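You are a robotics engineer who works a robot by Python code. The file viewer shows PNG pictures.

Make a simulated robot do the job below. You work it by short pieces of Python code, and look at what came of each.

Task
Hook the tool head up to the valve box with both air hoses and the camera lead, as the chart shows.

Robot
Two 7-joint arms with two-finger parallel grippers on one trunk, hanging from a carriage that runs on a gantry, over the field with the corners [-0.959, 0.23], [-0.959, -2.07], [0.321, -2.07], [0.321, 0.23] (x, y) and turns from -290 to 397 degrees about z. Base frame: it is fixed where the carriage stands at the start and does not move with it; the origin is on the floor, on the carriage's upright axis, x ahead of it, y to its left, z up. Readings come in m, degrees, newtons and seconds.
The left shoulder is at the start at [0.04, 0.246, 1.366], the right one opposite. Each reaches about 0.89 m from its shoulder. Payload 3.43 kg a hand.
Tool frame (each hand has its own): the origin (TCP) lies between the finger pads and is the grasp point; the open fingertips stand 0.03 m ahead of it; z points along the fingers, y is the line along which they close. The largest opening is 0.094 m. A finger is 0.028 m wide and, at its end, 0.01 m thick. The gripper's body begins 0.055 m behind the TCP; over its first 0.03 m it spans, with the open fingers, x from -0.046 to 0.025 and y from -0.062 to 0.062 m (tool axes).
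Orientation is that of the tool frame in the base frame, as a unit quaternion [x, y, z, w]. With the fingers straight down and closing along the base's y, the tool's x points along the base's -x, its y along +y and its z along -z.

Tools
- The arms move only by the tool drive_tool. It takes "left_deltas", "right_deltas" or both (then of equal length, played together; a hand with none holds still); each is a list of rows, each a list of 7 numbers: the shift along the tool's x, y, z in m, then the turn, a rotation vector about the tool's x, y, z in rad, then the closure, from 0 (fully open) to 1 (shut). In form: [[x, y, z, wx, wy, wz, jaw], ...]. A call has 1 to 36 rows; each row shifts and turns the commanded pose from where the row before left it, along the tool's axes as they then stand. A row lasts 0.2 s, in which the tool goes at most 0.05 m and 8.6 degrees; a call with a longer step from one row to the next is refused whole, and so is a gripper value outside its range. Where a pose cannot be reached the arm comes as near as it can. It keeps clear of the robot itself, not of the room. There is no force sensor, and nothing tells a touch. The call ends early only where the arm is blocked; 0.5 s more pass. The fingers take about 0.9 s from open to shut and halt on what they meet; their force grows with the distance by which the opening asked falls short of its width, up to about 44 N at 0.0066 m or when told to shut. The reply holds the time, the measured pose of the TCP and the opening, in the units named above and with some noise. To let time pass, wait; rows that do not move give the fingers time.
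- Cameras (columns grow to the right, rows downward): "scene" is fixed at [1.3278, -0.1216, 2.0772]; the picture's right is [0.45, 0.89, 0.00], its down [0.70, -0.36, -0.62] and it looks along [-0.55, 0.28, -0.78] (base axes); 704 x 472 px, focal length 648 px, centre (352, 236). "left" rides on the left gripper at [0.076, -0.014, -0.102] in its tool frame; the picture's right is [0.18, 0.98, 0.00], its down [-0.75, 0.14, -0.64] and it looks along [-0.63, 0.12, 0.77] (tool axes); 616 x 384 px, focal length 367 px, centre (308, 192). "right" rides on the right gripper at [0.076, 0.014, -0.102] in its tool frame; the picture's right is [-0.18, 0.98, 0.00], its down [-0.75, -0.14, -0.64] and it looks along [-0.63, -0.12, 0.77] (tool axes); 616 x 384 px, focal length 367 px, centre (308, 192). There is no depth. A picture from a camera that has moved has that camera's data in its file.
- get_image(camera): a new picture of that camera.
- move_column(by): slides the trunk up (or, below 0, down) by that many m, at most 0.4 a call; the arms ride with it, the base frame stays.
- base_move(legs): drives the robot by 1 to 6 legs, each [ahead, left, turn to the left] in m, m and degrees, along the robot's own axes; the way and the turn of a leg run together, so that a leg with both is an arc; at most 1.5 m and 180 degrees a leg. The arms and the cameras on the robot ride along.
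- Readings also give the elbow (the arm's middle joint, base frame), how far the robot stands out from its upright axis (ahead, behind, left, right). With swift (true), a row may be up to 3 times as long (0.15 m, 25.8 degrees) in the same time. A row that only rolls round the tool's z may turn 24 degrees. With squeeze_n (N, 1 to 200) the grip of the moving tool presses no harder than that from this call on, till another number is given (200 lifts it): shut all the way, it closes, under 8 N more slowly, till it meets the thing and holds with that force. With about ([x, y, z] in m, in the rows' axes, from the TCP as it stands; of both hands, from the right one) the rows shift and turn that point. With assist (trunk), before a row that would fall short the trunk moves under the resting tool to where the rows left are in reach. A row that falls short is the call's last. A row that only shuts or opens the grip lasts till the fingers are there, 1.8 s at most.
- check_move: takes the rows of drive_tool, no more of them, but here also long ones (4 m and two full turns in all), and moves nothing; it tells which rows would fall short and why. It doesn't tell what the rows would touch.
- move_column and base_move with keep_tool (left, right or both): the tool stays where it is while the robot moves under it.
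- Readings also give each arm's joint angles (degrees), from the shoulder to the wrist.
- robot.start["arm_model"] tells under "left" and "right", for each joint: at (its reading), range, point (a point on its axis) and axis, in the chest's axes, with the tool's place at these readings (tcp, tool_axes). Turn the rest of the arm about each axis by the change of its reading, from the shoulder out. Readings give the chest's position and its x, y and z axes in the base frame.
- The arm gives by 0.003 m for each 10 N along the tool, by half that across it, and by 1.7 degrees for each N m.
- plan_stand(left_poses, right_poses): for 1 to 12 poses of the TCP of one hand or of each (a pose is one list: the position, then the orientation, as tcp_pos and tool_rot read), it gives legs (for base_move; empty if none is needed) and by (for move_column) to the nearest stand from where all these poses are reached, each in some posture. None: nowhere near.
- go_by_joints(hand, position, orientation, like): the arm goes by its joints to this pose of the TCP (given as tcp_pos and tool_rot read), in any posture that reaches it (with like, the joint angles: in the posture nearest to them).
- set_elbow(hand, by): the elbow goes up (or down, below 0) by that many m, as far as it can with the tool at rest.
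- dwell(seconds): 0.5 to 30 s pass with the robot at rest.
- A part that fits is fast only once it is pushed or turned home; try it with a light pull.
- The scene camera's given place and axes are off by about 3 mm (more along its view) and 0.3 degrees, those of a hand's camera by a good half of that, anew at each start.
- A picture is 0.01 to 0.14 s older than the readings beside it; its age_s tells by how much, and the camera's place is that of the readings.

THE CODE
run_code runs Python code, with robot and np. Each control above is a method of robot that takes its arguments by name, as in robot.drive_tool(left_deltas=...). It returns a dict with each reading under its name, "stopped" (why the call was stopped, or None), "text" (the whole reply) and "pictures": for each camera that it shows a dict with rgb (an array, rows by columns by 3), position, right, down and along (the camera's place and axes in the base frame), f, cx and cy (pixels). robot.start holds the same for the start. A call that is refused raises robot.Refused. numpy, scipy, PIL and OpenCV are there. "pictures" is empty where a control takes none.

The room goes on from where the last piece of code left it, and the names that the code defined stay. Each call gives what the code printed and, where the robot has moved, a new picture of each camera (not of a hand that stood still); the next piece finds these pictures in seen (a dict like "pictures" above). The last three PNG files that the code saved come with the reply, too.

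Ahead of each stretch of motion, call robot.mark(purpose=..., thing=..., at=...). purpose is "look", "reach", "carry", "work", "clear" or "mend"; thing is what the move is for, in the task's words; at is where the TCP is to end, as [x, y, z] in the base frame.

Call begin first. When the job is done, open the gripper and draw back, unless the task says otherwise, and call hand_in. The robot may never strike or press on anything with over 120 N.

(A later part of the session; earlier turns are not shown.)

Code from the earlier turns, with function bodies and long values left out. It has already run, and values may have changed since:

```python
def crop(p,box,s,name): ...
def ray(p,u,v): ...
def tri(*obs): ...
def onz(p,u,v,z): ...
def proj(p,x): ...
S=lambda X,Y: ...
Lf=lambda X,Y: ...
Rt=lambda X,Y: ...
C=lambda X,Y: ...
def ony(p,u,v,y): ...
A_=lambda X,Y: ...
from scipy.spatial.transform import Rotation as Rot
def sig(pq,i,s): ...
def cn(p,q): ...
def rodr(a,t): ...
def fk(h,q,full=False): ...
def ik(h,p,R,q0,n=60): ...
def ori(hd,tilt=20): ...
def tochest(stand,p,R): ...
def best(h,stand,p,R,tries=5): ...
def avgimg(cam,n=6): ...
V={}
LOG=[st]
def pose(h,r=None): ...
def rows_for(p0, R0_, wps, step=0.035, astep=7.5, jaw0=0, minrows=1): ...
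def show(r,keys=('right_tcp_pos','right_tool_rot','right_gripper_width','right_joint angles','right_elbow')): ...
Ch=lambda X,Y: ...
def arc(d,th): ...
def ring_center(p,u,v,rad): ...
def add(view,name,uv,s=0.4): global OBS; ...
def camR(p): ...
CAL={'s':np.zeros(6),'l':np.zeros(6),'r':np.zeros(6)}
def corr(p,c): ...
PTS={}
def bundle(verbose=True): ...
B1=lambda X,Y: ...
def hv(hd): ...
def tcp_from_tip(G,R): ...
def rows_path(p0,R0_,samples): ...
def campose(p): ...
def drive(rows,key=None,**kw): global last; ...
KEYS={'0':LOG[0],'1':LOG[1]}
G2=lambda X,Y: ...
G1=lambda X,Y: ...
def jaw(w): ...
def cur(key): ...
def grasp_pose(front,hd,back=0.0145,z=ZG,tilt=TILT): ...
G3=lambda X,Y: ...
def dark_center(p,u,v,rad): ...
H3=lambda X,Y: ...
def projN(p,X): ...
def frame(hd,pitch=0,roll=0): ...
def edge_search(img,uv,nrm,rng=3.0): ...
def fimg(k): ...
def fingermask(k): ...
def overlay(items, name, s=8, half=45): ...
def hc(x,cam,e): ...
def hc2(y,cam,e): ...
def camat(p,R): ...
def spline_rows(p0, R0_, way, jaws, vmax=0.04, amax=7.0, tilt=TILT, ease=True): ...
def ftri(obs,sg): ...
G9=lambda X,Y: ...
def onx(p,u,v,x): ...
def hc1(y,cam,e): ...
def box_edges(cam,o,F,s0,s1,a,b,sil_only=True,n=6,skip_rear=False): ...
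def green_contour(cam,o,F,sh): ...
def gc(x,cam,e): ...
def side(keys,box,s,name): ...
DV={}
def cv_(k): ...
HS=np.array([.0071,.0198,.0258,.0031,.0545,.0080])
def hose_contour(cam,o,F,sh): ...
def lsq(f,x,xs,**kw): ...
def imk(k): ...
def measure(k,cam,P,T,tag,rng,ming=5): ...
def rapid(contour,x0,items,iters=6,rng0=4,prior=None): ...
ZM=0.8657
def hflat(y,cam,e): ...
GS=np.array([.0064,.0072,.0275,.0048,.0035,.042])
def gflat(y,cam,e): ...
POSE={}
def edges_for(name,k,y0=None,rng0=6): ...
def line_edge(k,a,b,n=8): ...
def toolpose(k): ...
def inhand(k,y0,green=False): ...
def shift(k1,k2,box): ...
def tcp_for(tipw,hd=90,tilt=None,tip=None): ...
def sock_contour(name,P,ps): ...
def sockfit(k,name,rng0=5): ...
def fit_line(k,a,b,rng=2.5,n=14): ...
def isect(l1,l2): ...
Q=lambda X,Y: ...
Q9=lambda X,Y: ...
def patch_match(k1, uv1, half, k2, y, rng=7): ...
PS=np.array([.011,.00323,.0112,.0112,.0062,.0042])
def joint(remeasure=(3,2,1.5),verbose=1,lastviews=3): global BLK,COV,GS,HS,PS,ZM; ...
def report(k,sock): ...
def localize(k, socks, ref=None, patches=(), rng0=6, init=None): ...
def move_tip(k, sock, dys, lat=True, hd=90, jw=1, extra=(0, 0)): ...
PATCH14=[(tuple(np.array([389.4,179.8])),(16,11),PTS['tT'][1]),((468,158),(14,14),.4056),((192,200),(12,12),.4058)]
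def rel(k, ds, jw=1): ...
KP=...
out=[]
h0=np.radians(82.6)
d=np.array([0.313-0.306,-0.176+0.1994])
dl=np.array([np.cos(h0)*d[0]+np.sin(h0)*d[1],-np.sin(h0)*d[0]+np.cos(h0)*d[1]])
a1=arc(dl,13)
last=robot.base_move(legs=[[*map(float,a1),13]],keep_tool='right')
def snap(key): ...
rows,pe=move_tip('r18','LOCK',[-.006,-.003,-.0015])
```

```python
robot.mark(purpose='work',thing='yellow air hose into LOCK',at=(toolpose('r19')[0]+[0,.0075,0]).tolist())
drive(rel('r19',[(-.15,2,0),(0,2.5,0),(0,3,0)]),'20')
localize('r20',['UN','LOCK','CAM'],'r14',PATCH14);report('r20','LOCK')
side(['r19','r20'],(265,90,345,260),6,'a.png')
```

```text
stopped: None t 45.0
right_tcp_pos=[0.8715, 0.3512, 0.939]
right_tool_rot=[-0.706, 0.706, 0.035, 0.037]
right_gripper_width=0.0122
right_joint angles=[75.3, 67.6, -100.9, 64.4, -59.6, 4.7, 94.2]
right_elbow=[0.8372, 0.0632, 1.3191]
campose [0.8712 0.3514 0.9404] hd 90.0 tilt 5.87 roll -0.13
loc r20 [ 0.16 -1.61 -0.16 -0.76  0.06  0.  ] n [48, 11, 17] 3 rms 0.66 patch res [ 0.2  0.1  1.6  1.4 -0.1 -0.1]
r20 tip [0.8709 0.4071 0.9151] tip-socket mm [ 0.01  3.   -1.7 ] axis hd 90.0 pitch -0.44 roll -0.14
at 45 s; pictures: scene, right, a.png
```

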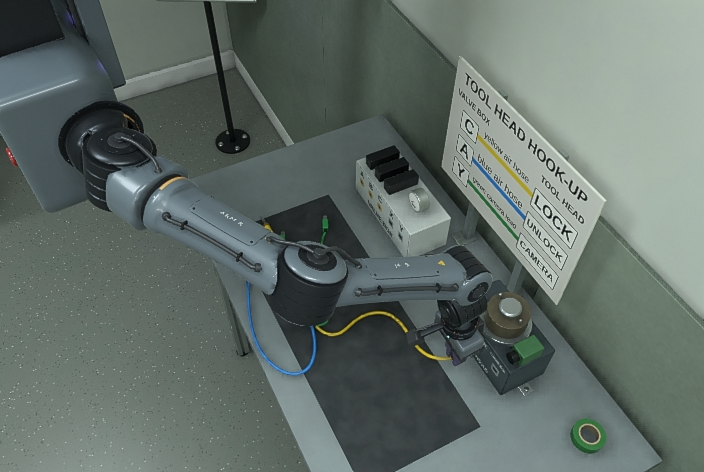

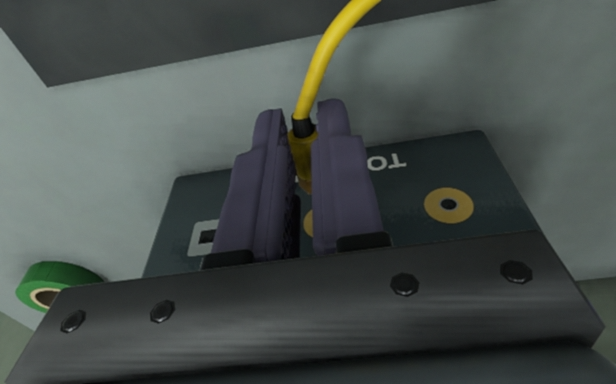

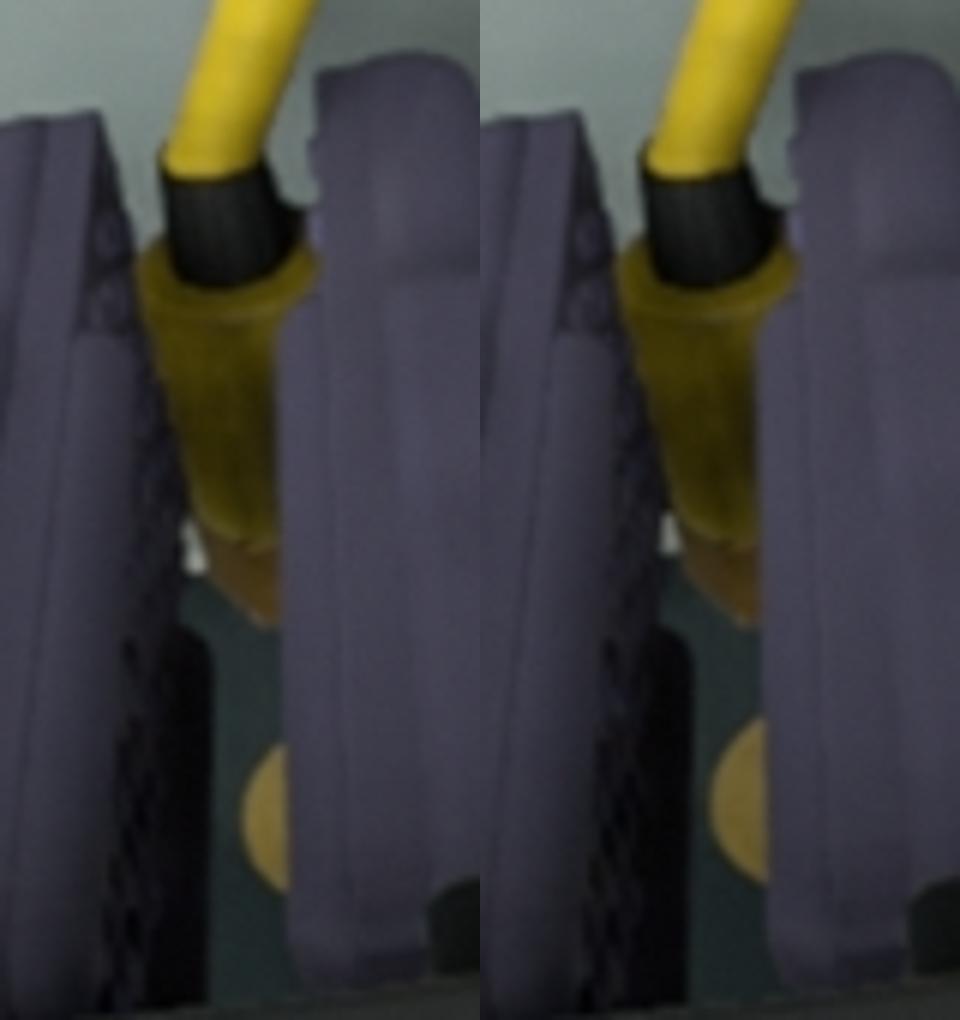

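```python
def fkw(k):
    r=KEYS[k];p,R=fk('right',np.radians(r['right_joint angles']));hd=np.radians(r['robot x, y, heading'][2]);Rz=Rot.from_euler('z',hd).as_matrix()
    return Rz@p,Rz@R,np.array(r['chest position'])
for a,b in(('14','15'),('15','16'),('16','17'),('18','19'),('19','20')):
    pa,Ra,ca=fkw(a);pb,Rb,cb_=fkw(b);qa,Sa=toolpose('r'+a);qb,Sb=toolpose('r'+b)
    print(a,b,'fk',((pb-pa)*1e3).round(1),np.degrees(Rot.from_matrix(Rb@Ra.T).as_rotvec()).round(2),'chest',((cb_-ca)*1e3).round(1),'vis',((qb-qa)*1e3).round(1),np.degrees(Rot.from_matrix(Sb@Sa.T).as_rotvec()).round(2),'read',((pose('right',KEYS[b])[0]-pose('right',KEYS[a])[0])*1e3).round(1))
print(shift('r19','r20',(292,126,310,146)),shift('r19','r20',(304,174,311,186)))
crop(V['r20'],(285,160,345,260),12,'a.png')
```

```text
14 15 fk [ 1.9 10.6  1.2] [-0.06 -0.15 -0.02] chest [-0.2  0.4  0. ] vis [ 1.6 10.7  1. ] [-0.07 -0.11  0.08] read [ 0.1 12.5  0.9]
15 16 fk [-0.5  5.5 -1.4] [-0.4  -0.01 -0.15] chest [ 0.  -0.6 -0.1] vis [-0.7  5.1 -1.2] [-0.18  0.02 -0.02] read [-0.7  5.1 -1.6]
16 17 fk [ -1.  -13.5  -0.7] [0.42 0.38 0.63] chest [0.  0.4 0.1] vis [ -0.2 -13.3  -0.3] [0.28 0.37 0.43] read [ -0.5 -13.3  -0.9]
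18 19 fk [2.1 8.6 0.5] [-0.12  0.   -0.02] chest [ 0.1 -0.4  0. ] vis [1.7 8.7 0.9] [ 0.04 -0.02 -0.  ] read [1.3 8.9 1. ]
19 20 fk [-0.7  5.9 -1.1] [-0.35 -0.07  0.06] chest [ 0.1 -0.5  0.1] vis [-0.2  4.8 -1.3] [-0.41 -0.03 -0.01] read [ 0.2  5.1 -2.4]
[ 0.05 -0.08] [-0.27 -0.36]
at 45 s; pictures: a.png
```

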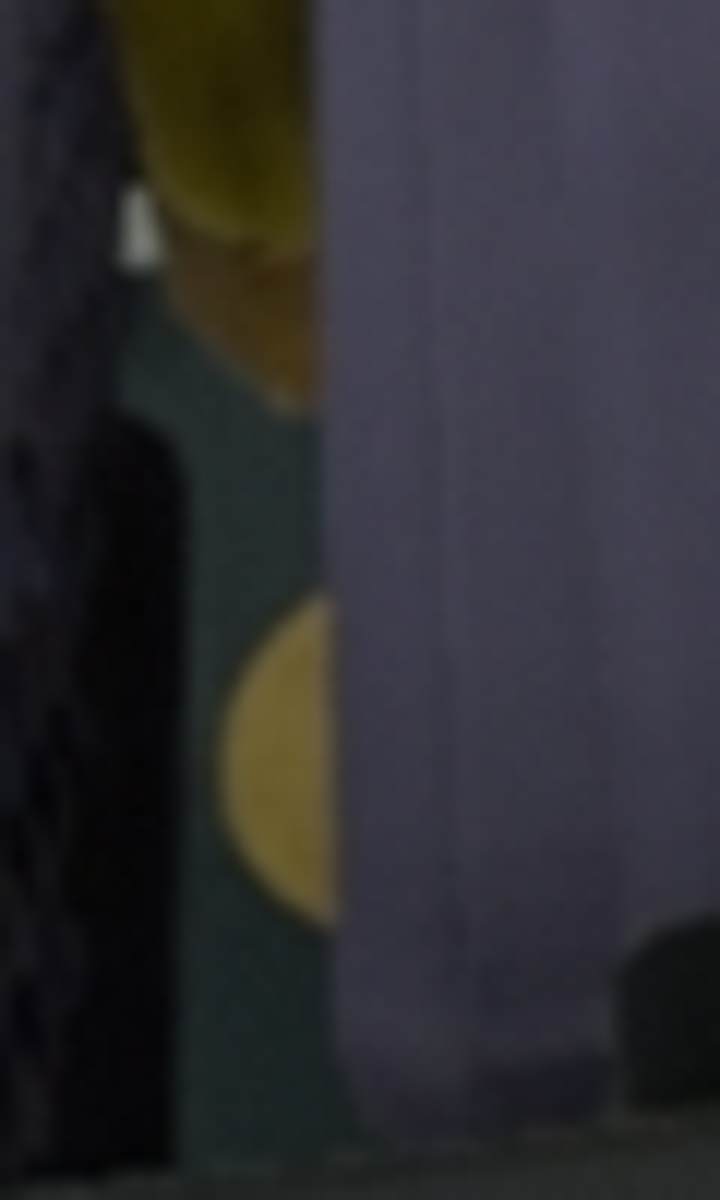

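```python
_hc=hose_contour
HP=[0.0]
def hose_contour(cam,o,F,sh):
    if len(sh)>6:F=F@Rot.from_euler('y',-sh[6]*20).as_matrix()   # common resting pitch, 20*sh[6] rad
    return _hc(cam,o,F,sh[:6])
SAVE=dict(HS=HS.copy(),DV={k:v.copy() for k,v in DV.items()},PTS={k:v.copy() for k,v in PTS.items()},CAL={k:v.copy() for k,v in CAL.items()},POSE={k:v.copy() for k,v in POSE.items()},ZM=ZM,GS=GS.copy(),PS=PS.copy())
HS=np.r_[HS,0.0]
joint((2,1.5,1.5),verbose=1,lastviews=14);print('pitch deg',np.degrees(HS[6]*20),np.degrees(20*np.sqrt(COV[BLK['HS'][6],BLK['HS'][6]])))
```

```text
calr [ 1.11  0.41 -0.47  3.1   0.75  2.86] [0.29 0.97 0.99 1.53 1.31 1.2 ]
HS [ 7.14 19.53 27.37  3.24 57.65  8.03 -1.08] [0.03 0.12 0.19 0.02 0.44 0.09 0.26]
GS [ 6.34  7.14 26.7   4.58  4.87 40.85] [0.04 0.07 0.15 0.15 0.28 0.36]
PS [11.09  3.26 11.13 11.19  6.23  4.16] [0.04 0.04 0.11 0.12 0.11 0.12]
ZM [864.68] [1.36]
fing [12.88 27.38] [0.25 1.51]
A [366.19 405.46 916.4 ] [0.58 0.75 1.35]
B [411.3  405.43 916.42] [0.52 0.7  1.35]
C [456.42 405.41 916.39] [0.5  0.73 1.35]
CAM [930.33 403.96 916.42] [0.76 0.93 1.49]
LOCK [870.78 404.09 916.49] [0.62 0.86 1.48]
UN [811.2  404.21 916.45] [0.56 0.81 1.48]
X [511.08 404.57 916.4 ] [0.98 1.09 1.36]
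Y [556.01 404.52 916.4 ] [0.99 1.09 1.36]
edge rms px 0.36440571541611766 pt outliers []
sock [('r14', 'UN', 39, 0.19), ('r14', 'LOCK', 9, 0.08), ('r14', 'CAM', 6, 0.19), ('r9', 'LOCK', 48, 0.19), ('r9', 'CAM', 32, 0.13), ('r2', 'C', 48, 0.2), ('r2', 'B', 36, 0.17), ('r3', 'B', 10, 0.07), ('r4', 'B', 9, 0.03)]
r1 [ 0.29  0.28 -0.17 -1.    0.4  -0.09]
r2 [-0.6   0.07 -0.27 -0.68  1.05  2.1 ]
r3 [-0.5  -0.88  0.49 -1.23  1.27  2.23]
r4 [-0.51 -0.28  0.98 -0.75  2.72  2.47]
r5 [ 0.38  0.6   0.03 -0.67  0.27 -0.18]
r6 [ 0.35  0.24 -0.84 -0.38 -1.06 -2.3 ]
r7 [ 0.5   0.08 -0.66  1.91 -0.7  -0.8 ]
r8 [ 0.75 -0.48 -0.52  5.83  0.35 -1.35]
r9 [-0.28  0.66  0.58 -1.18 -0.03 -0.3 ]
r10 [ 0.37  0.13  0.13 -0.33 -0.65  0.64]
r11 [-0.78 -0.42  0.18  1.24 -0.29 -0.75]
r12 [-0.53  0.28 -0.04  0.57 -2.09  0.46]
r13 [ 1.21  0.32  0.15  0.56 -0.69 -0.35]
r14 [ 0.71 -1.21 -0.19  0.62  0.37  0.17]
pitch deg -1.2420869107070356 0.2928995305475196
at 45 s; pictures: none, as the robot has not moved
```

```python
hose_contour=_hc
HS=SAVE['HS'].copy();DV.update(SAVE['DV']);PTS.update(SAVE['PTS']);CAL.update(SAVE['CAL']);POSE.update(SAVE['POSE']);ZM=SAVE['ZM'];GS=SAVE['GS'];PS=SAVE['PS']
drive(rel('r20',[(0,0,-.6),(0,.5,-.6)]),'21')
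localize('r21',['UN','LOCK','CAM'],'r14',PATCH14);report('r21','LOCK')
print(shift('r19','r21',(292,126,310,146)),shift('r19','r21',(304,174,311,186)))
```

```text
stopped: None t 45.7
right_tcp_pos=[0.8715, 0.3531, 0.9389]
right_tool_rot=[-0.706, 0.706, 0.036, 0.037]
right_gripper_width=0.0122
right_joint angles=[75.2, 67.4, -100.9, 64.0, -59.4, 4.8, 94.2]
right_elbow=[0.8411, 0.0648, 1.321]
campose [0.871  0.3528 0.9396] hd 90.02 tilt 6.08 roll -0.08
loc r21 [ 0.36 -0.99  0.47 -0.85 -0.54 -0.25] n [48, 11, 20] 3 rms 0.73 patch res [ 0.   0.7  2.2  2.3 -0.2 -0.5]
r21 tip [0.8707 0.4094 0.9145] tip-socket mm [-0.18  5.32 -2.3 ] axis hd 90.01 pitch -0.24 roll -0.12
[ 0.02 -0.05] [-0.19 -0.27]
at 46 s; pictures: scene
```

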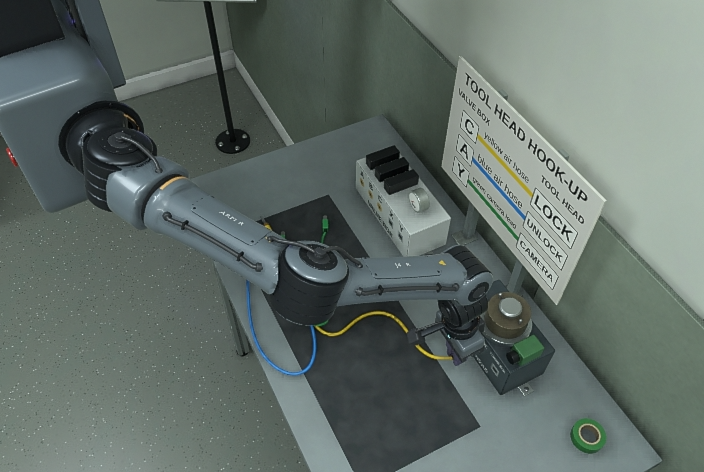

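```python
robot.mark(purpose='work',thing='yellow air hose into LOCK',at=(toolpose('r21')[0]+[0,.008,0]).tolist())
drive(rel('r21',[(0,1,-.9),(0,3,0),(0,4,0)]),'22')
localize('r22',['UN','LOCK','CAM'],'r14',PATCH14);report('r22','LOCK')
print(shift('r19','r22',(292,126,310,146)),shift('r19','r22',(304,174,311,186)))
side(['r19','r22'],(265,90,345,260),6,'a.png')
```

```text
stopped: None t 46.5
right_tcp_pos=[0.8723, 0.3599, 0.9378]
right_tool_rot=[0.707, -0.706, -0.037, -0.037]
right_gripper_width=0.0122
right_joint angles=[75.2, 66.0, -100.8, 61.8, -59.5, 5.6, 93.4]
right_elbow=[0.8338, 0.0713, 1.3205]
campose [0.8705 0.3591 0.9409] hd 90.1 tilt 6.03 roll -0.04
loc r22 [-0.49 -2.06  1.63 -1.37  0.41 -0.25] n [48, 13, 25] 3 rms 0.77 patch res [ 0.   0.3  3.   2.9  0.6 -0. ]
r22 tip [0.8708 0.4157 0.9141] tip-socket mm [-0.1  11.66 -2.63] axis hd 90.13 pitch -0.25 roll -0.05
[-0.04  0.04] [-0.25 -0.47]
at 47 s; pictures: scene, right, a.png
```

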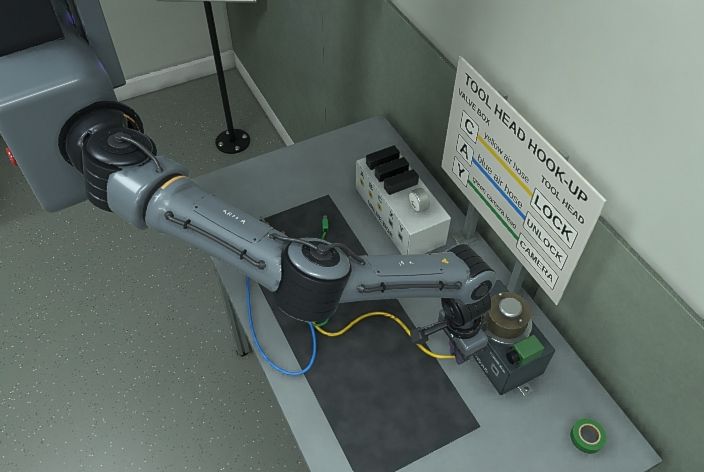

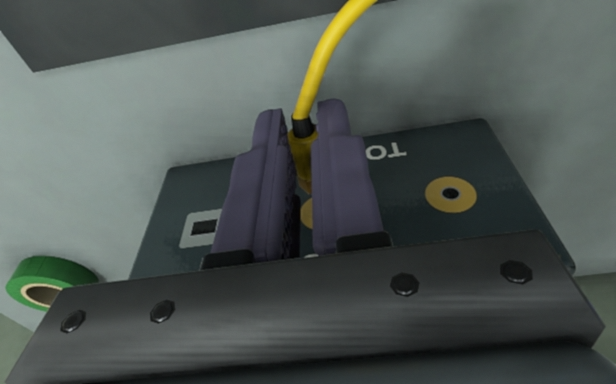

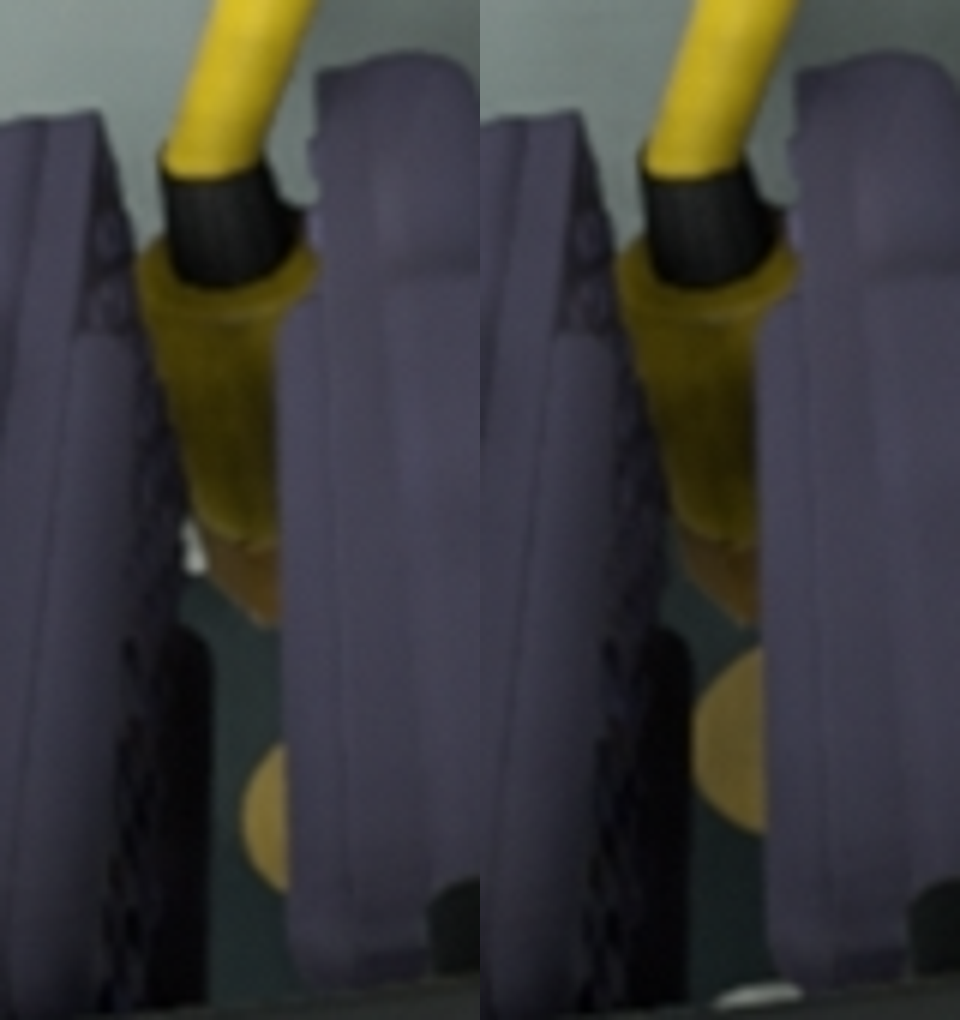

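```python
robot.mark(purpose='work',thing='yellow air hose into LOCK',at=(toolpose('r22')[0]+[0,.011,0]).tolist())
drive(rel('r22',[(0,3,-.3),(0,4,0),(0,4,0)]),'23')
PATCH14=PATCH14[:1]
localize('r23',['UN','LOCK','CAM'],'r14',PATCH14);report('r23','LOCK')
print(shift('r19','r23',(292,126,310,146)),shift('r19','r23',(304,174,311,186)))
side(['r19','r23'],(265,90,345,260),6,'a.png')
```

```text
stopped: None t 47.5
right_tcp_pos=[0.8713, 0.3679, 0.9386]
right_tool_rot=[0.708, -0.705, -0.036, -0.034]
right_gripper_width=0.0122
right_joint angles=[75.5, 63.8, -100.9, 58.4, -60.3, 6.6, 92.4]
right_elbow=[0.8233, 0.0814, 1.3151]
campose [0.8718 0.3669 0.9408] hd 90.18 tilt 5.79 roll 0.03
loc r23 [ 0.68 -1.83  1.2  -0.34  0.05 -0.55] n [48, 7, 28] 1 rms 0.69 patch res [0.1 0.1]
r23 tip [0.8708 0.4234 0.9142] tip-socket mm [-0.07 19.32 -2.6 ] axis hd 90.2 pitch -0.55 roll 0.01
[ 0.07 -0.17] [-0.28 -0.16]
at 47 s; pictures: scene, right, a.png
```

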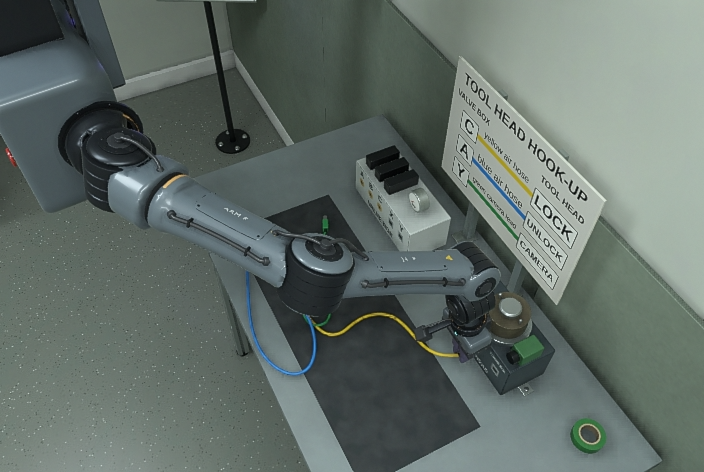

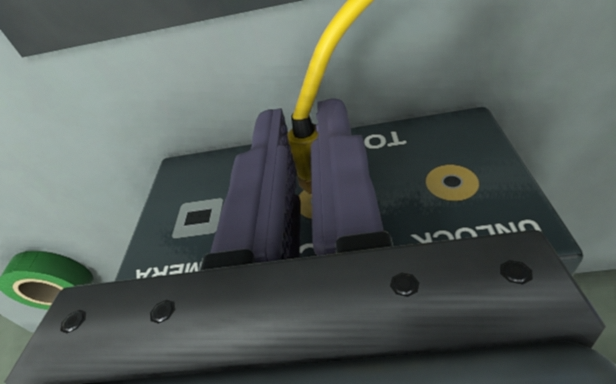

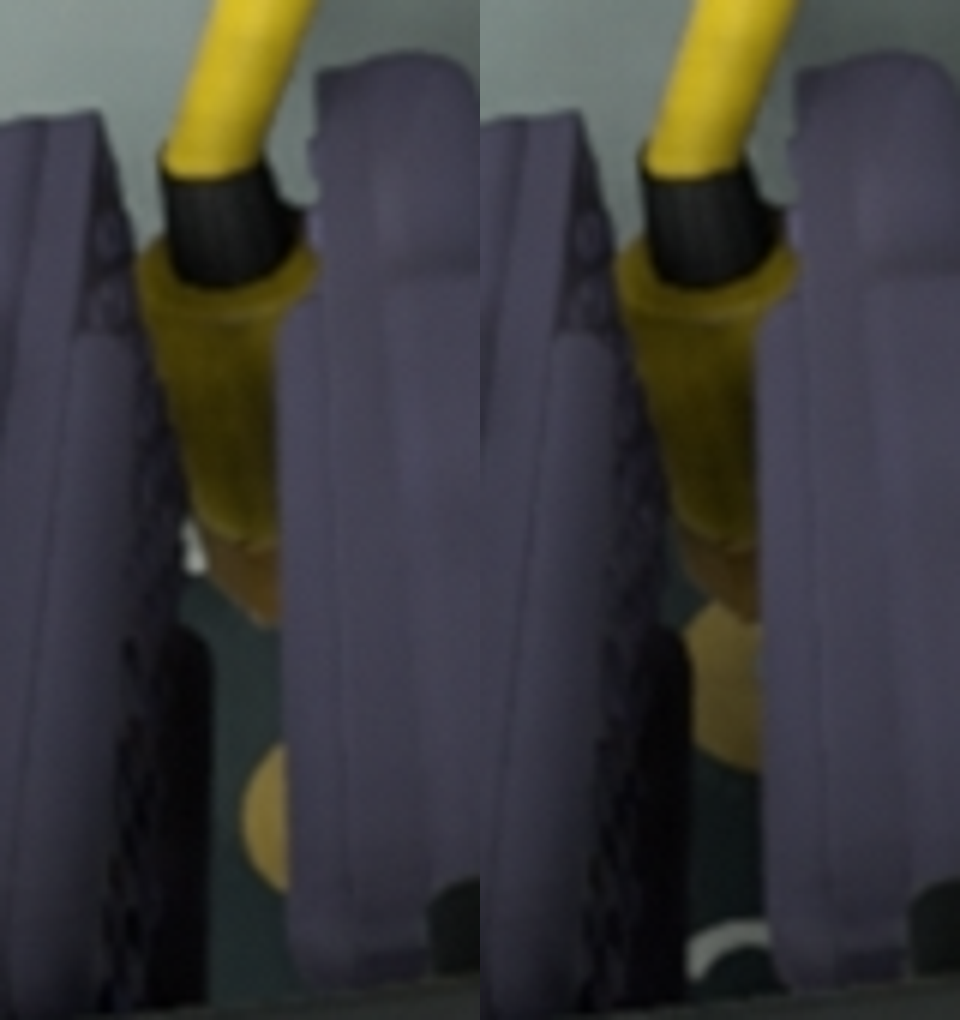

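```python
drive(rel('r23',[(0,1.5,.6),(0,1.5,.4)]),'24')
localize('r24',['UN','LOCK','CAM'],'r14',PATCH14);report('r24','LOCK')
print(shift('r19','r24',(292,126,310,146)),shift('r19','r24',(304,174,311,186)))
print('UN px',[np.round(dark_center(V[k],*proj(cv_(k),PTS['UN']),11),2) for k in('r22','r23','r24')])
```

```text
stopped: None t 48.0
right_tcp_pos=[0.8718, 0.3683, 0.9393]
right_tool_rot=[0.708, -0.705, -0.035, -0.034]
right_gripper_width=0.0122
right_joint angles=[75.5, 63.4, -100.9, 57.8, -60.5, 6.8, 92.1]
right_elbow=[0.8243, 0.0837, 1.3161]
campose [0.8714 0.3679 0.9397] hd 90.14 tilt 5.6 roll 0.11
loc r24 [ 0.33 -0.98  0.35 -0.77 -0.03 -1.98] n [48, 6, 29] 1 rms 0.76 patch res [0.3 0.3]
r24 tip [0.8708 0.4242 0.9141] tip-socket mm [-0.07 20.16 -2.66] axis hd 90.22 pitch -0.73 roll 0.02
[ 0.02 -0.22] [-0.25 -0.19]
UN px [array([450.63, 193.48]), array([452.16, 181.51]), array([452.37, 180.14])]
at 48 s; pictures: scene
```

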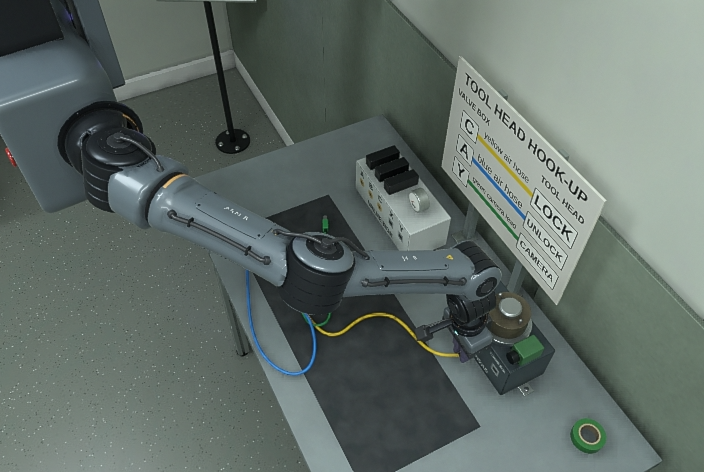

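```python
drive(rel('r24',[(0,1.3,.4),(0,1.2,.3)]),'25')
localize('r25',['UN','LOCK','CAM'],'r14',PATCH14);report('r25','LOCK')
print(shift('r19','r25',(292,126,310,146)),shift('r19','r25',(304,174,311,186)))
print('UN px',[np.round(dark_center(V[k],*proj(cv_(k),PTS['UN']),11),2) for k in('r23','r24','r25')])
side(['r23','r25'],(265,90,345,260),6,'a.png');crop(V['s25'],(435,290,535,380),10,'b.png')
```

```text
stopped: None t 48.7
right_tcp_pos=[0.8716, 0.3727, 0.9398]
right_tool_rot=[0.707, -0.705, -0.034, -0.032]
right_gripper_width=0.0122
right_joint angles=[75.6, 62.7, -101.0, 56.5, -60.9, 7.2, 91.8]
right_elbow=[0.8213, 0.0883, 1.317]
campose [0.8726 0.3717 0.9398] hd 90.16 tilt 5.46 roll 0.09
loc r25 [ 1.37 -1.41 -0.25 -0.58  0.2  -1.48] n [48, 7, 32] 1 rms 0.65 patch res [0.2 0.3]
r25 tip [0.8708 0.4274 0.9142] tip-socket mm [-0.06 23.33 -2.59] axis hd 90.23 pitch -0.87 roll 0.03
[-0.07 -0.25] [-0.35 -0.28]
UN px [array([452.16, 181.51]), array([452.37, 180.14]), array([453.  , 174.77])]
at 49 s; pictures: scene, right, a.png, b.png
```

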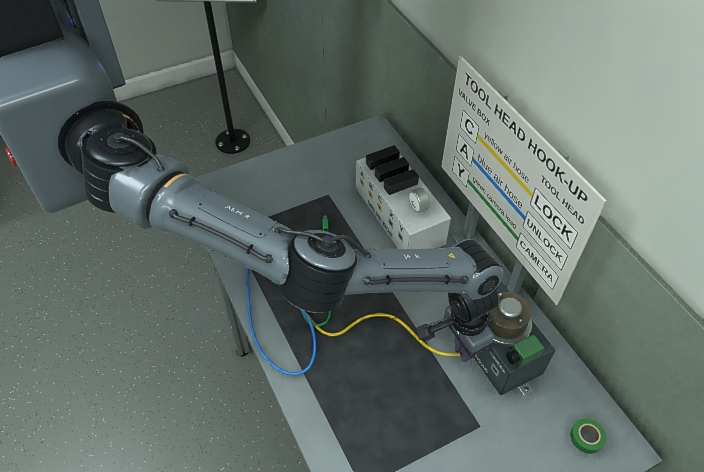

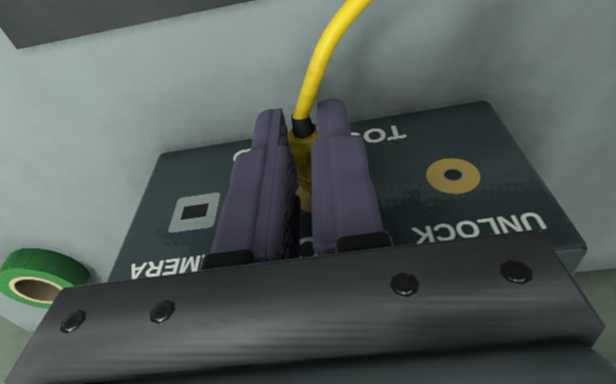

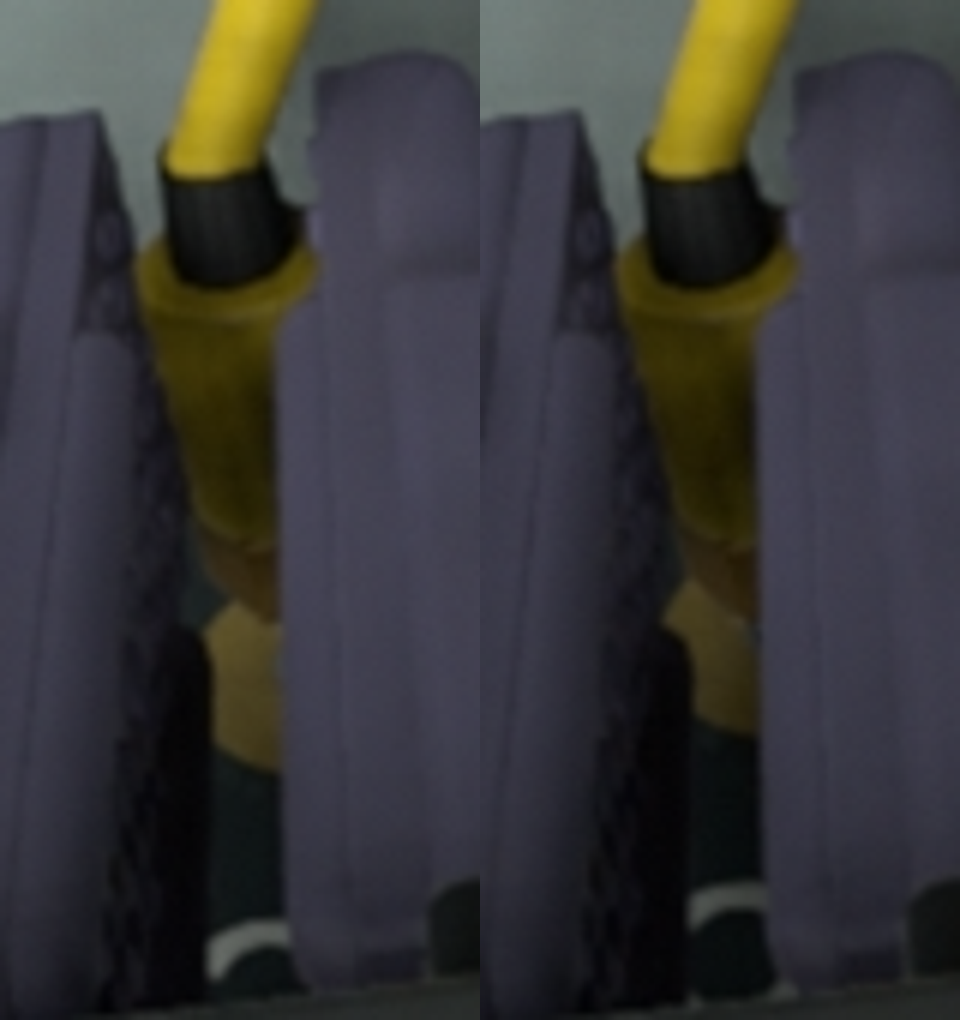

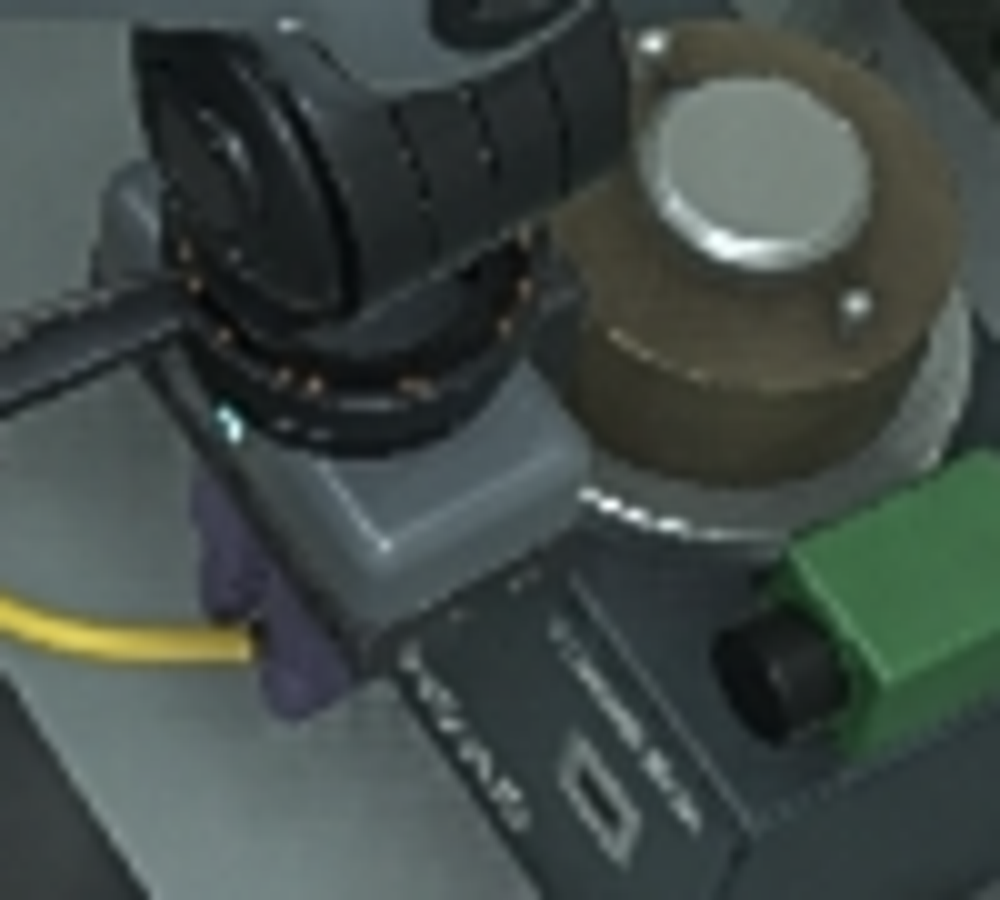

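```python
drive(rel('r25',[(0,1.5,0),(0,1.5,0)]),'26')
localize('r26',['UN','LOCK','CAM'],'r14',PATCH14);report('r26','LOCK')
print(shift('r19','r26',(292,126,310,146)),shift('r19','r26',(304,174,311,186)))
print('UN px',[np.round(dark_center(V[k],*proj(cv_(k),PTS['UN']),11),2) for k in('r24','r25','r26')])
```

```text
stopped: None t 49.5
right_tcp_pos=[0.8722, 0.3758, 0.9388]
right_tool_rot=[0.707, -0.706, -0.034, -0.033]
right_gripper_width=0.0122
right_joint angles=[75.7, 61.9, -101.1, 55.3, -61.0, 7.5, 91.5]
right_elbow=[0.8205, 0.0894, 1.3141]
campose [0.8717 0.3752 0.9398] hd 90.19 tilt 5.48 roll 0.07
loc r26 [ 0.51 -1.43 -0.25 -0.69 -0.25 -0.99] n [48, 5, 32] 1 rms 0.7 patch res [0.2 0.2]
r26 tip [0.8708 0.4308 0.9142] tip-socket mm [-0.08 26.72 -2.55] axis hd 90.22 pitch -0.85 roll 0.01
[-0.2  -0.26] [-0.36 -0.3 ]
UN px [array([452.37, 180.14]), array([453.  , 174.77]), array([453.68, 169.07])]
at 49 s; pictures: scene, right
```

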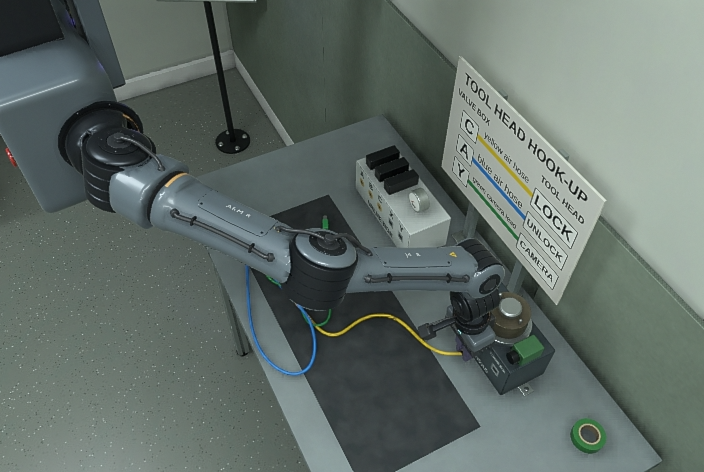

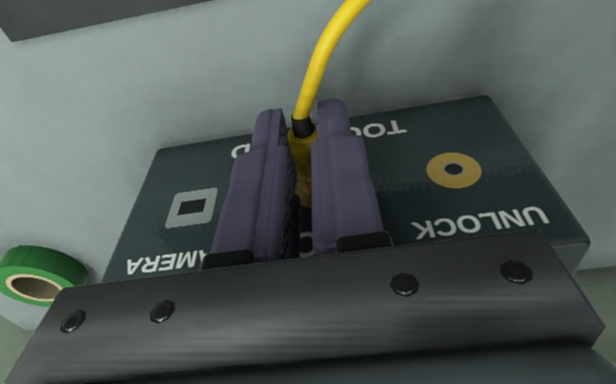

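```python
drive(rel('r26',[(0,2,0),(0,1.5,0)]),'27')
localize('r27',['UN','LOCK','CAM'],'r14',PATCH14);report('r27','LOCK')
print(shift('r19','r27',(292,126,310,146)),shift('r19','r27',(304,174,311,186)))
print('UN px',[np.round(dark_center(V[k],*proj(cv_(k),PTS['UN']),11),2) for k in('r25','r26','r27')])
side(['r26','r27'],(265,90,345,260),6,'a.png')
```

```text
stopped: None t 50.0
right_tcp_pos=[0.871, 0.3773, 0.9374]
right_tool_rot=[0.707, -0.706, -0.035, -0.033]
right_gripper_width=0.0122
right_joint angles=[75.7, 61.4, -101.1, 54.4, -61.0, 7.9, 91.2]
right_elbow=[0.8179, 0.0931, 1.3175]
campose [0.8715 0.3774 0.9406] hd 90.1 tilt 5.62 roll 0.2
loc r27 [ 0.34 -1.75  0.58 -0.62 -0.04 -2.53] n [48, 5, 32] 1 rms 0.71 patch res [0.1 0.3]
r27 tip [0.8708 0.4334 0.9143] tip-socket mm [-0.08 29.31 -2.46] axis hd 90.2 pitch -0.72 roll 0.09
[ 0.05 -0.21] [-0.37 -0.22]
UN px [array([453.  , 174.77]), array([453.68, 169.07]), array([454.24, 164.46])]
at 50 s; pictures: scene, a.png
```

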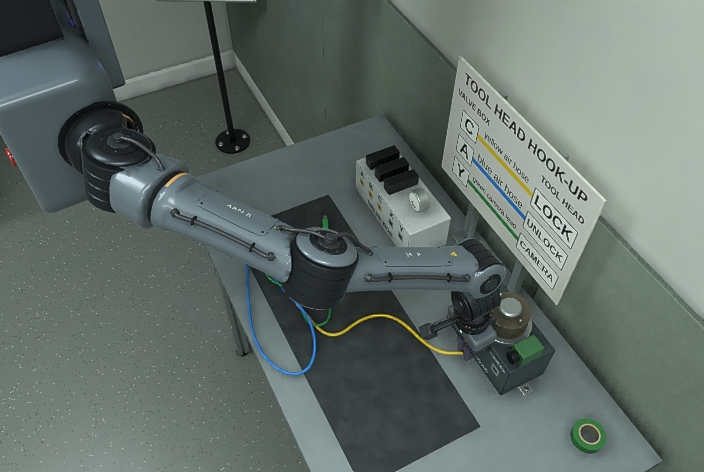

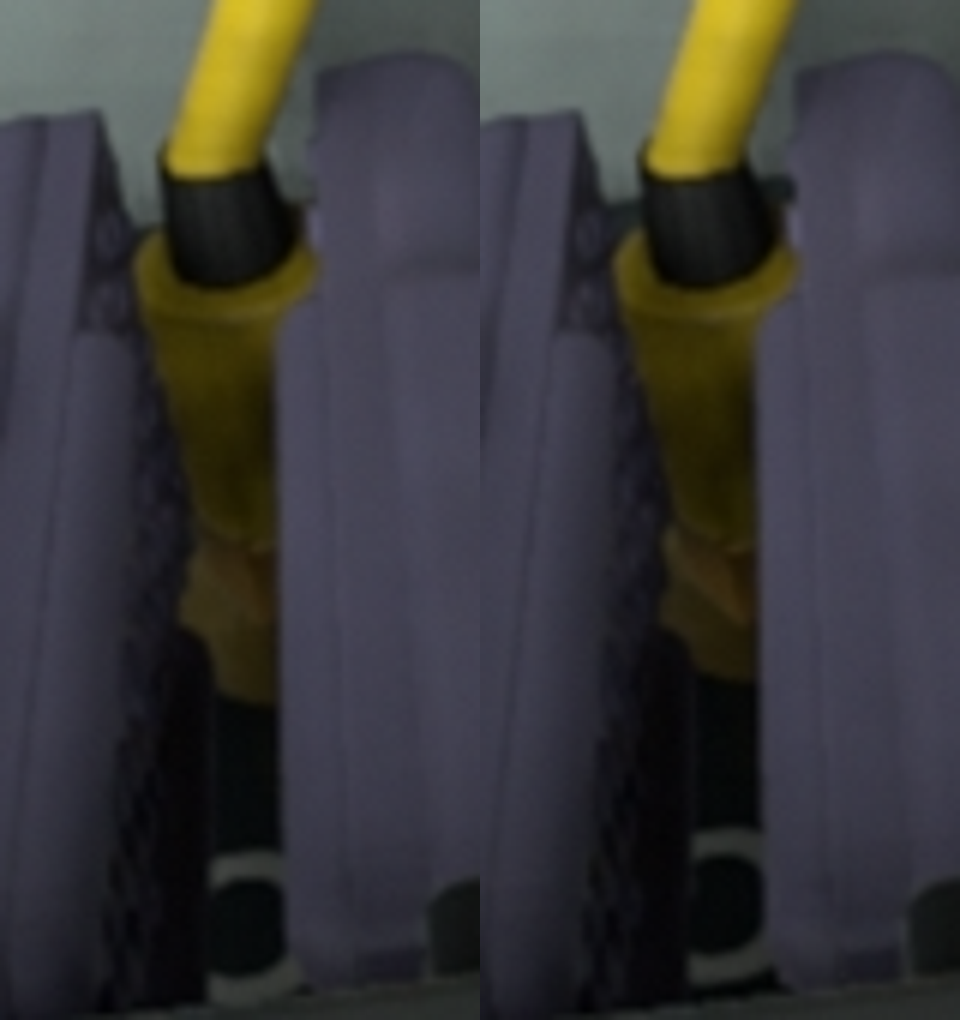

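```python
def rel_rot(k,ds,pitches,about,jw=1):
    p,R=toolpose(k);p0,R0_=p.copy(),R.copy();smp=[]
    for d,a in zip(ds,pitches):
        c=p+R@about;Rn=Rot.from_euler('x',a,degrees=True).as_matrix()@R;p=c+np.array(d)*1e-3-Rn@about;R=Rn;smp.append((p,R,jw))
    return rows_path(p0,R0_,smp)
drive(rel_rot('r27',[(0,1.3,0),(0,1.3,0)],[.5,.4],np.array([-.025,0,.026])),'28')
localize('r28',['UN','LOCK','CAM'],'r14',PATCH14);report('r28','LOCK')
print(shift('r19','r28',(292,126,310,146)),shift('r19','r28',(304,174,311,186)))
print('UN px',[np.round(dark_center(V[k],*proj(cv_(k),PTS['UN']),11),2) for k in('r26','r27','r28')])
side(['r27','r28'],(265,90,345,260),6,'a.png')
```

```text
stopped: None t 51.1
right_tcp_pos=[0.8716, 0.3774, 0.9385]
right_tool_rot=[0.707, -0.705, -0.04, -0.037]
right_gripper_width=0.0122
right_joint angles=[75.4, 61.8, -100.7, 55.0, -60.2, 7.6, 91.2]
right_elbow=[0.821, 0.0927, 1.3109]
campose [0.8713 0.3772 0.9396] hd 90.25 tilt 6.07 roll 0.25
loc r28 [ 0.26 -0.86  0.89 -1.93 -0.24 -1.37] n [48, 4, 32] 1 rms 0.73 patch res [0.1 1.4]
r28 tip [0.8707 0.4343 0.9144] tip-socket mm [-0.12 30.24 -2.35] axis hd 90.3 pitch -0.19 roll 0.17
[-0.17 -0.09] [-0.42 -0.33]
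UN px [array([453.68, 169.07]), array([454.24, 164.46]), array([454.48, 163.15])]
at 51 s; pictures: scene, a.png
```

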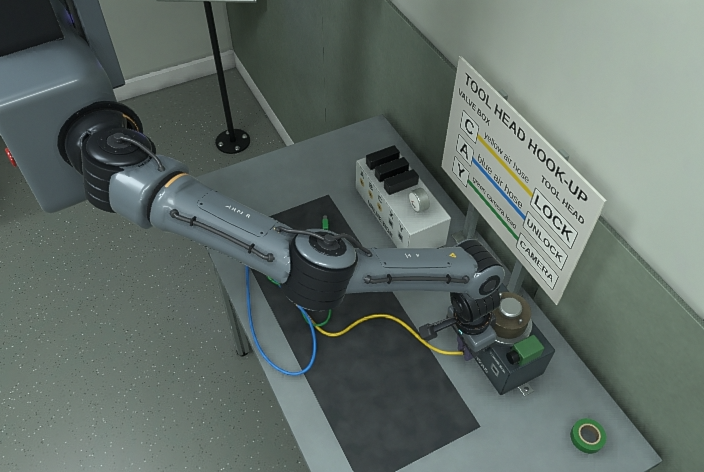

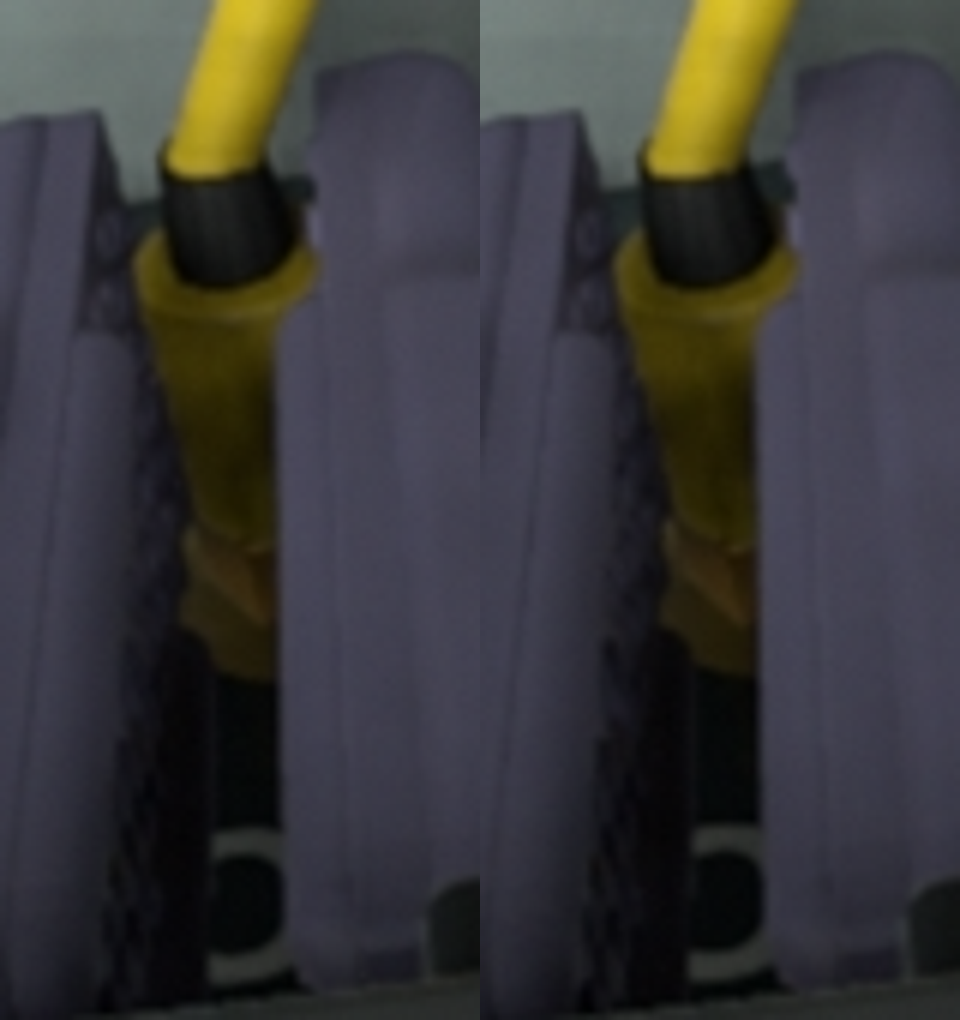

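```python
drive(rel_rot('r28',[(0,1,0),(0,1,0)],[.2,.2],np.array([-.025,0,.026])),'29')
localize('r29',['UN','LOCK','CAM'],'r14',PATCH14);report('r29','LOCK')
print(shift('r19','r29',(292,126,310,146)),shift('r19','r29',(304,174,311,186)))
print('UN px',[np.round(dark_center(V[k],*proj(cv_(k),PTS['UN']),11),2) for k in('r27','r28','r29')])
side(['r28','r29'],(265,90,345,260),6,'a.png')
```

```text
stopped: None t 51.8
right_tcp_pos=[0.8717, 0.3775, 0.9384]
right_tool_rot=[0.708, -0.704, -0.04, -0.037]
right_gripper_width=0.0122
right_joint angles=[75.4, 61.6, -100.7, 54.6, -60.3, 7.8, 91.0]
right_elbow=[0.8182, 0.0932, 1.3145]
campose [0.8713 0.3773 0.9396] hd 90.29 tilt 6.06 roll 0.32
loc r29 [ 0.21 -0.86  0.88 -2.14 -0.17 -1.74] n [48, 5, 32] 1 rms 0.78 patch res [0.2 1.4]
r29 tip [0.8707 0.4344 0.9144] tip-socket mm [-0.13 30.35 -2.36] axis hd 90.35 pitch -0.19 roll 0.22
[ 0.05 -0.07] [-0.26 -0.31]
UN px [array([454.24, 164.46]), array([454.48, 163.15]), array([454.51, 162.97])]
at 52 s; pictures: scene, a.png
```

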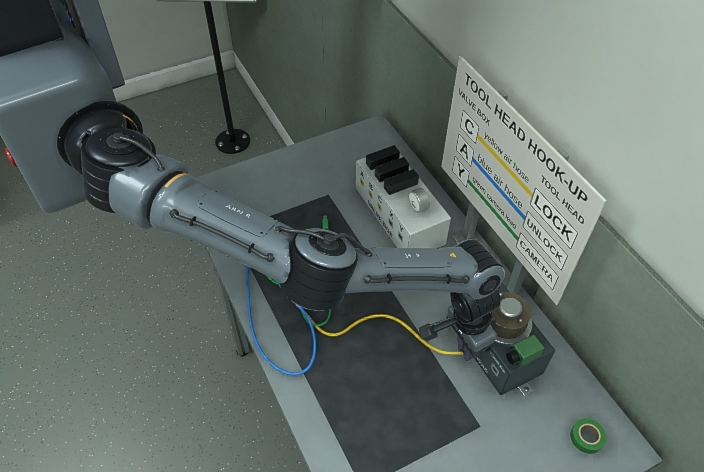

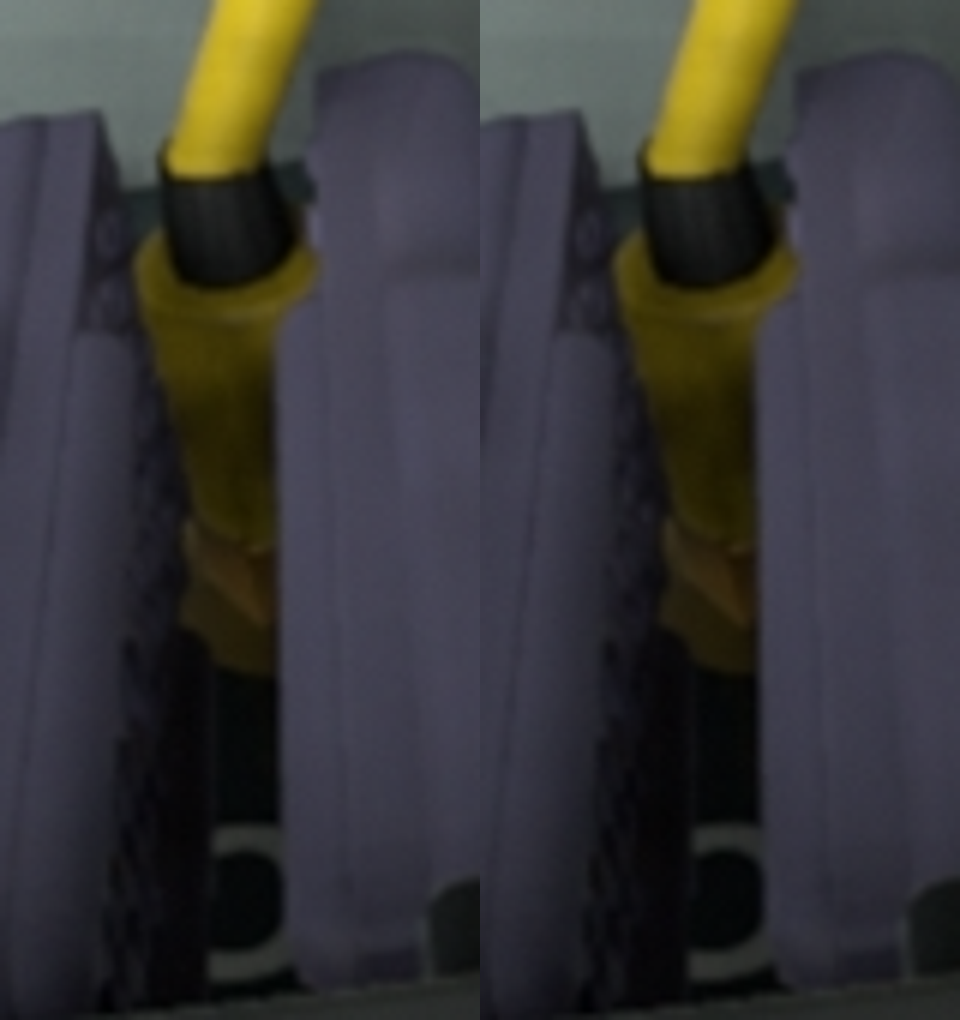

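```python
robot.mark(purpose='work',thing='yellow air hose in LOCK (light pull)',at=(toolpose('r29')[0]).tolist())
drive(rel_rot('r29',[(0,-6,-.9),(0,-5.5,-.8),(0,-3.5,0)],[-.6,-.6,0],np.array([-.025,0,.026])),'30')
localize('r30',['UN','LOCK','CAM'],'r14',PATCH14);report('r30','LOCK')
print(shift('r19','r30',(292,126,310,146)),shift('r19','r30',(304,174,311,186)))
print('UN px',[np.round(dark_center(V[k],*proj(cv_(k),PTS['UN']),11),2) for k in('r29','r30')])
```

```text
stopped: None t 53.2
right_tcp_pos=[0.8712, 0.3774, 0.9384]
right_tool_rot=[0.707, -0.705, -0.04, -0.04]
right_gripper_width=0.0122
right_joint angles=[74.9, 62.9, -100.1, 56.9, -59.8, 6.4, 92.0]
right_elbow=[0.8268, 0.0881, 1.3121]
campose [0.8716 0.378  0.9406] hd 90.09 tilt 6.6 roll -0.13
loc r30 [ 0.6  -2.12  0.86 -0.36  0.33 -1.31] n [48, 5, 32] 1 rms 0.79 patch res [0.2 0.2]
r30 tip [0.8707 0.4344 0.9149] tip-socket mm [-0.17 30.33 -1.92] axis hd 90.15 pitch 0.26 roll -0.18
[-0.1   0.05] [-0.36 -0.48]
UN px [array([454.51, 162.97]), array([454.3 , 163.05])]
at 53 s; pictures: scene, left
```

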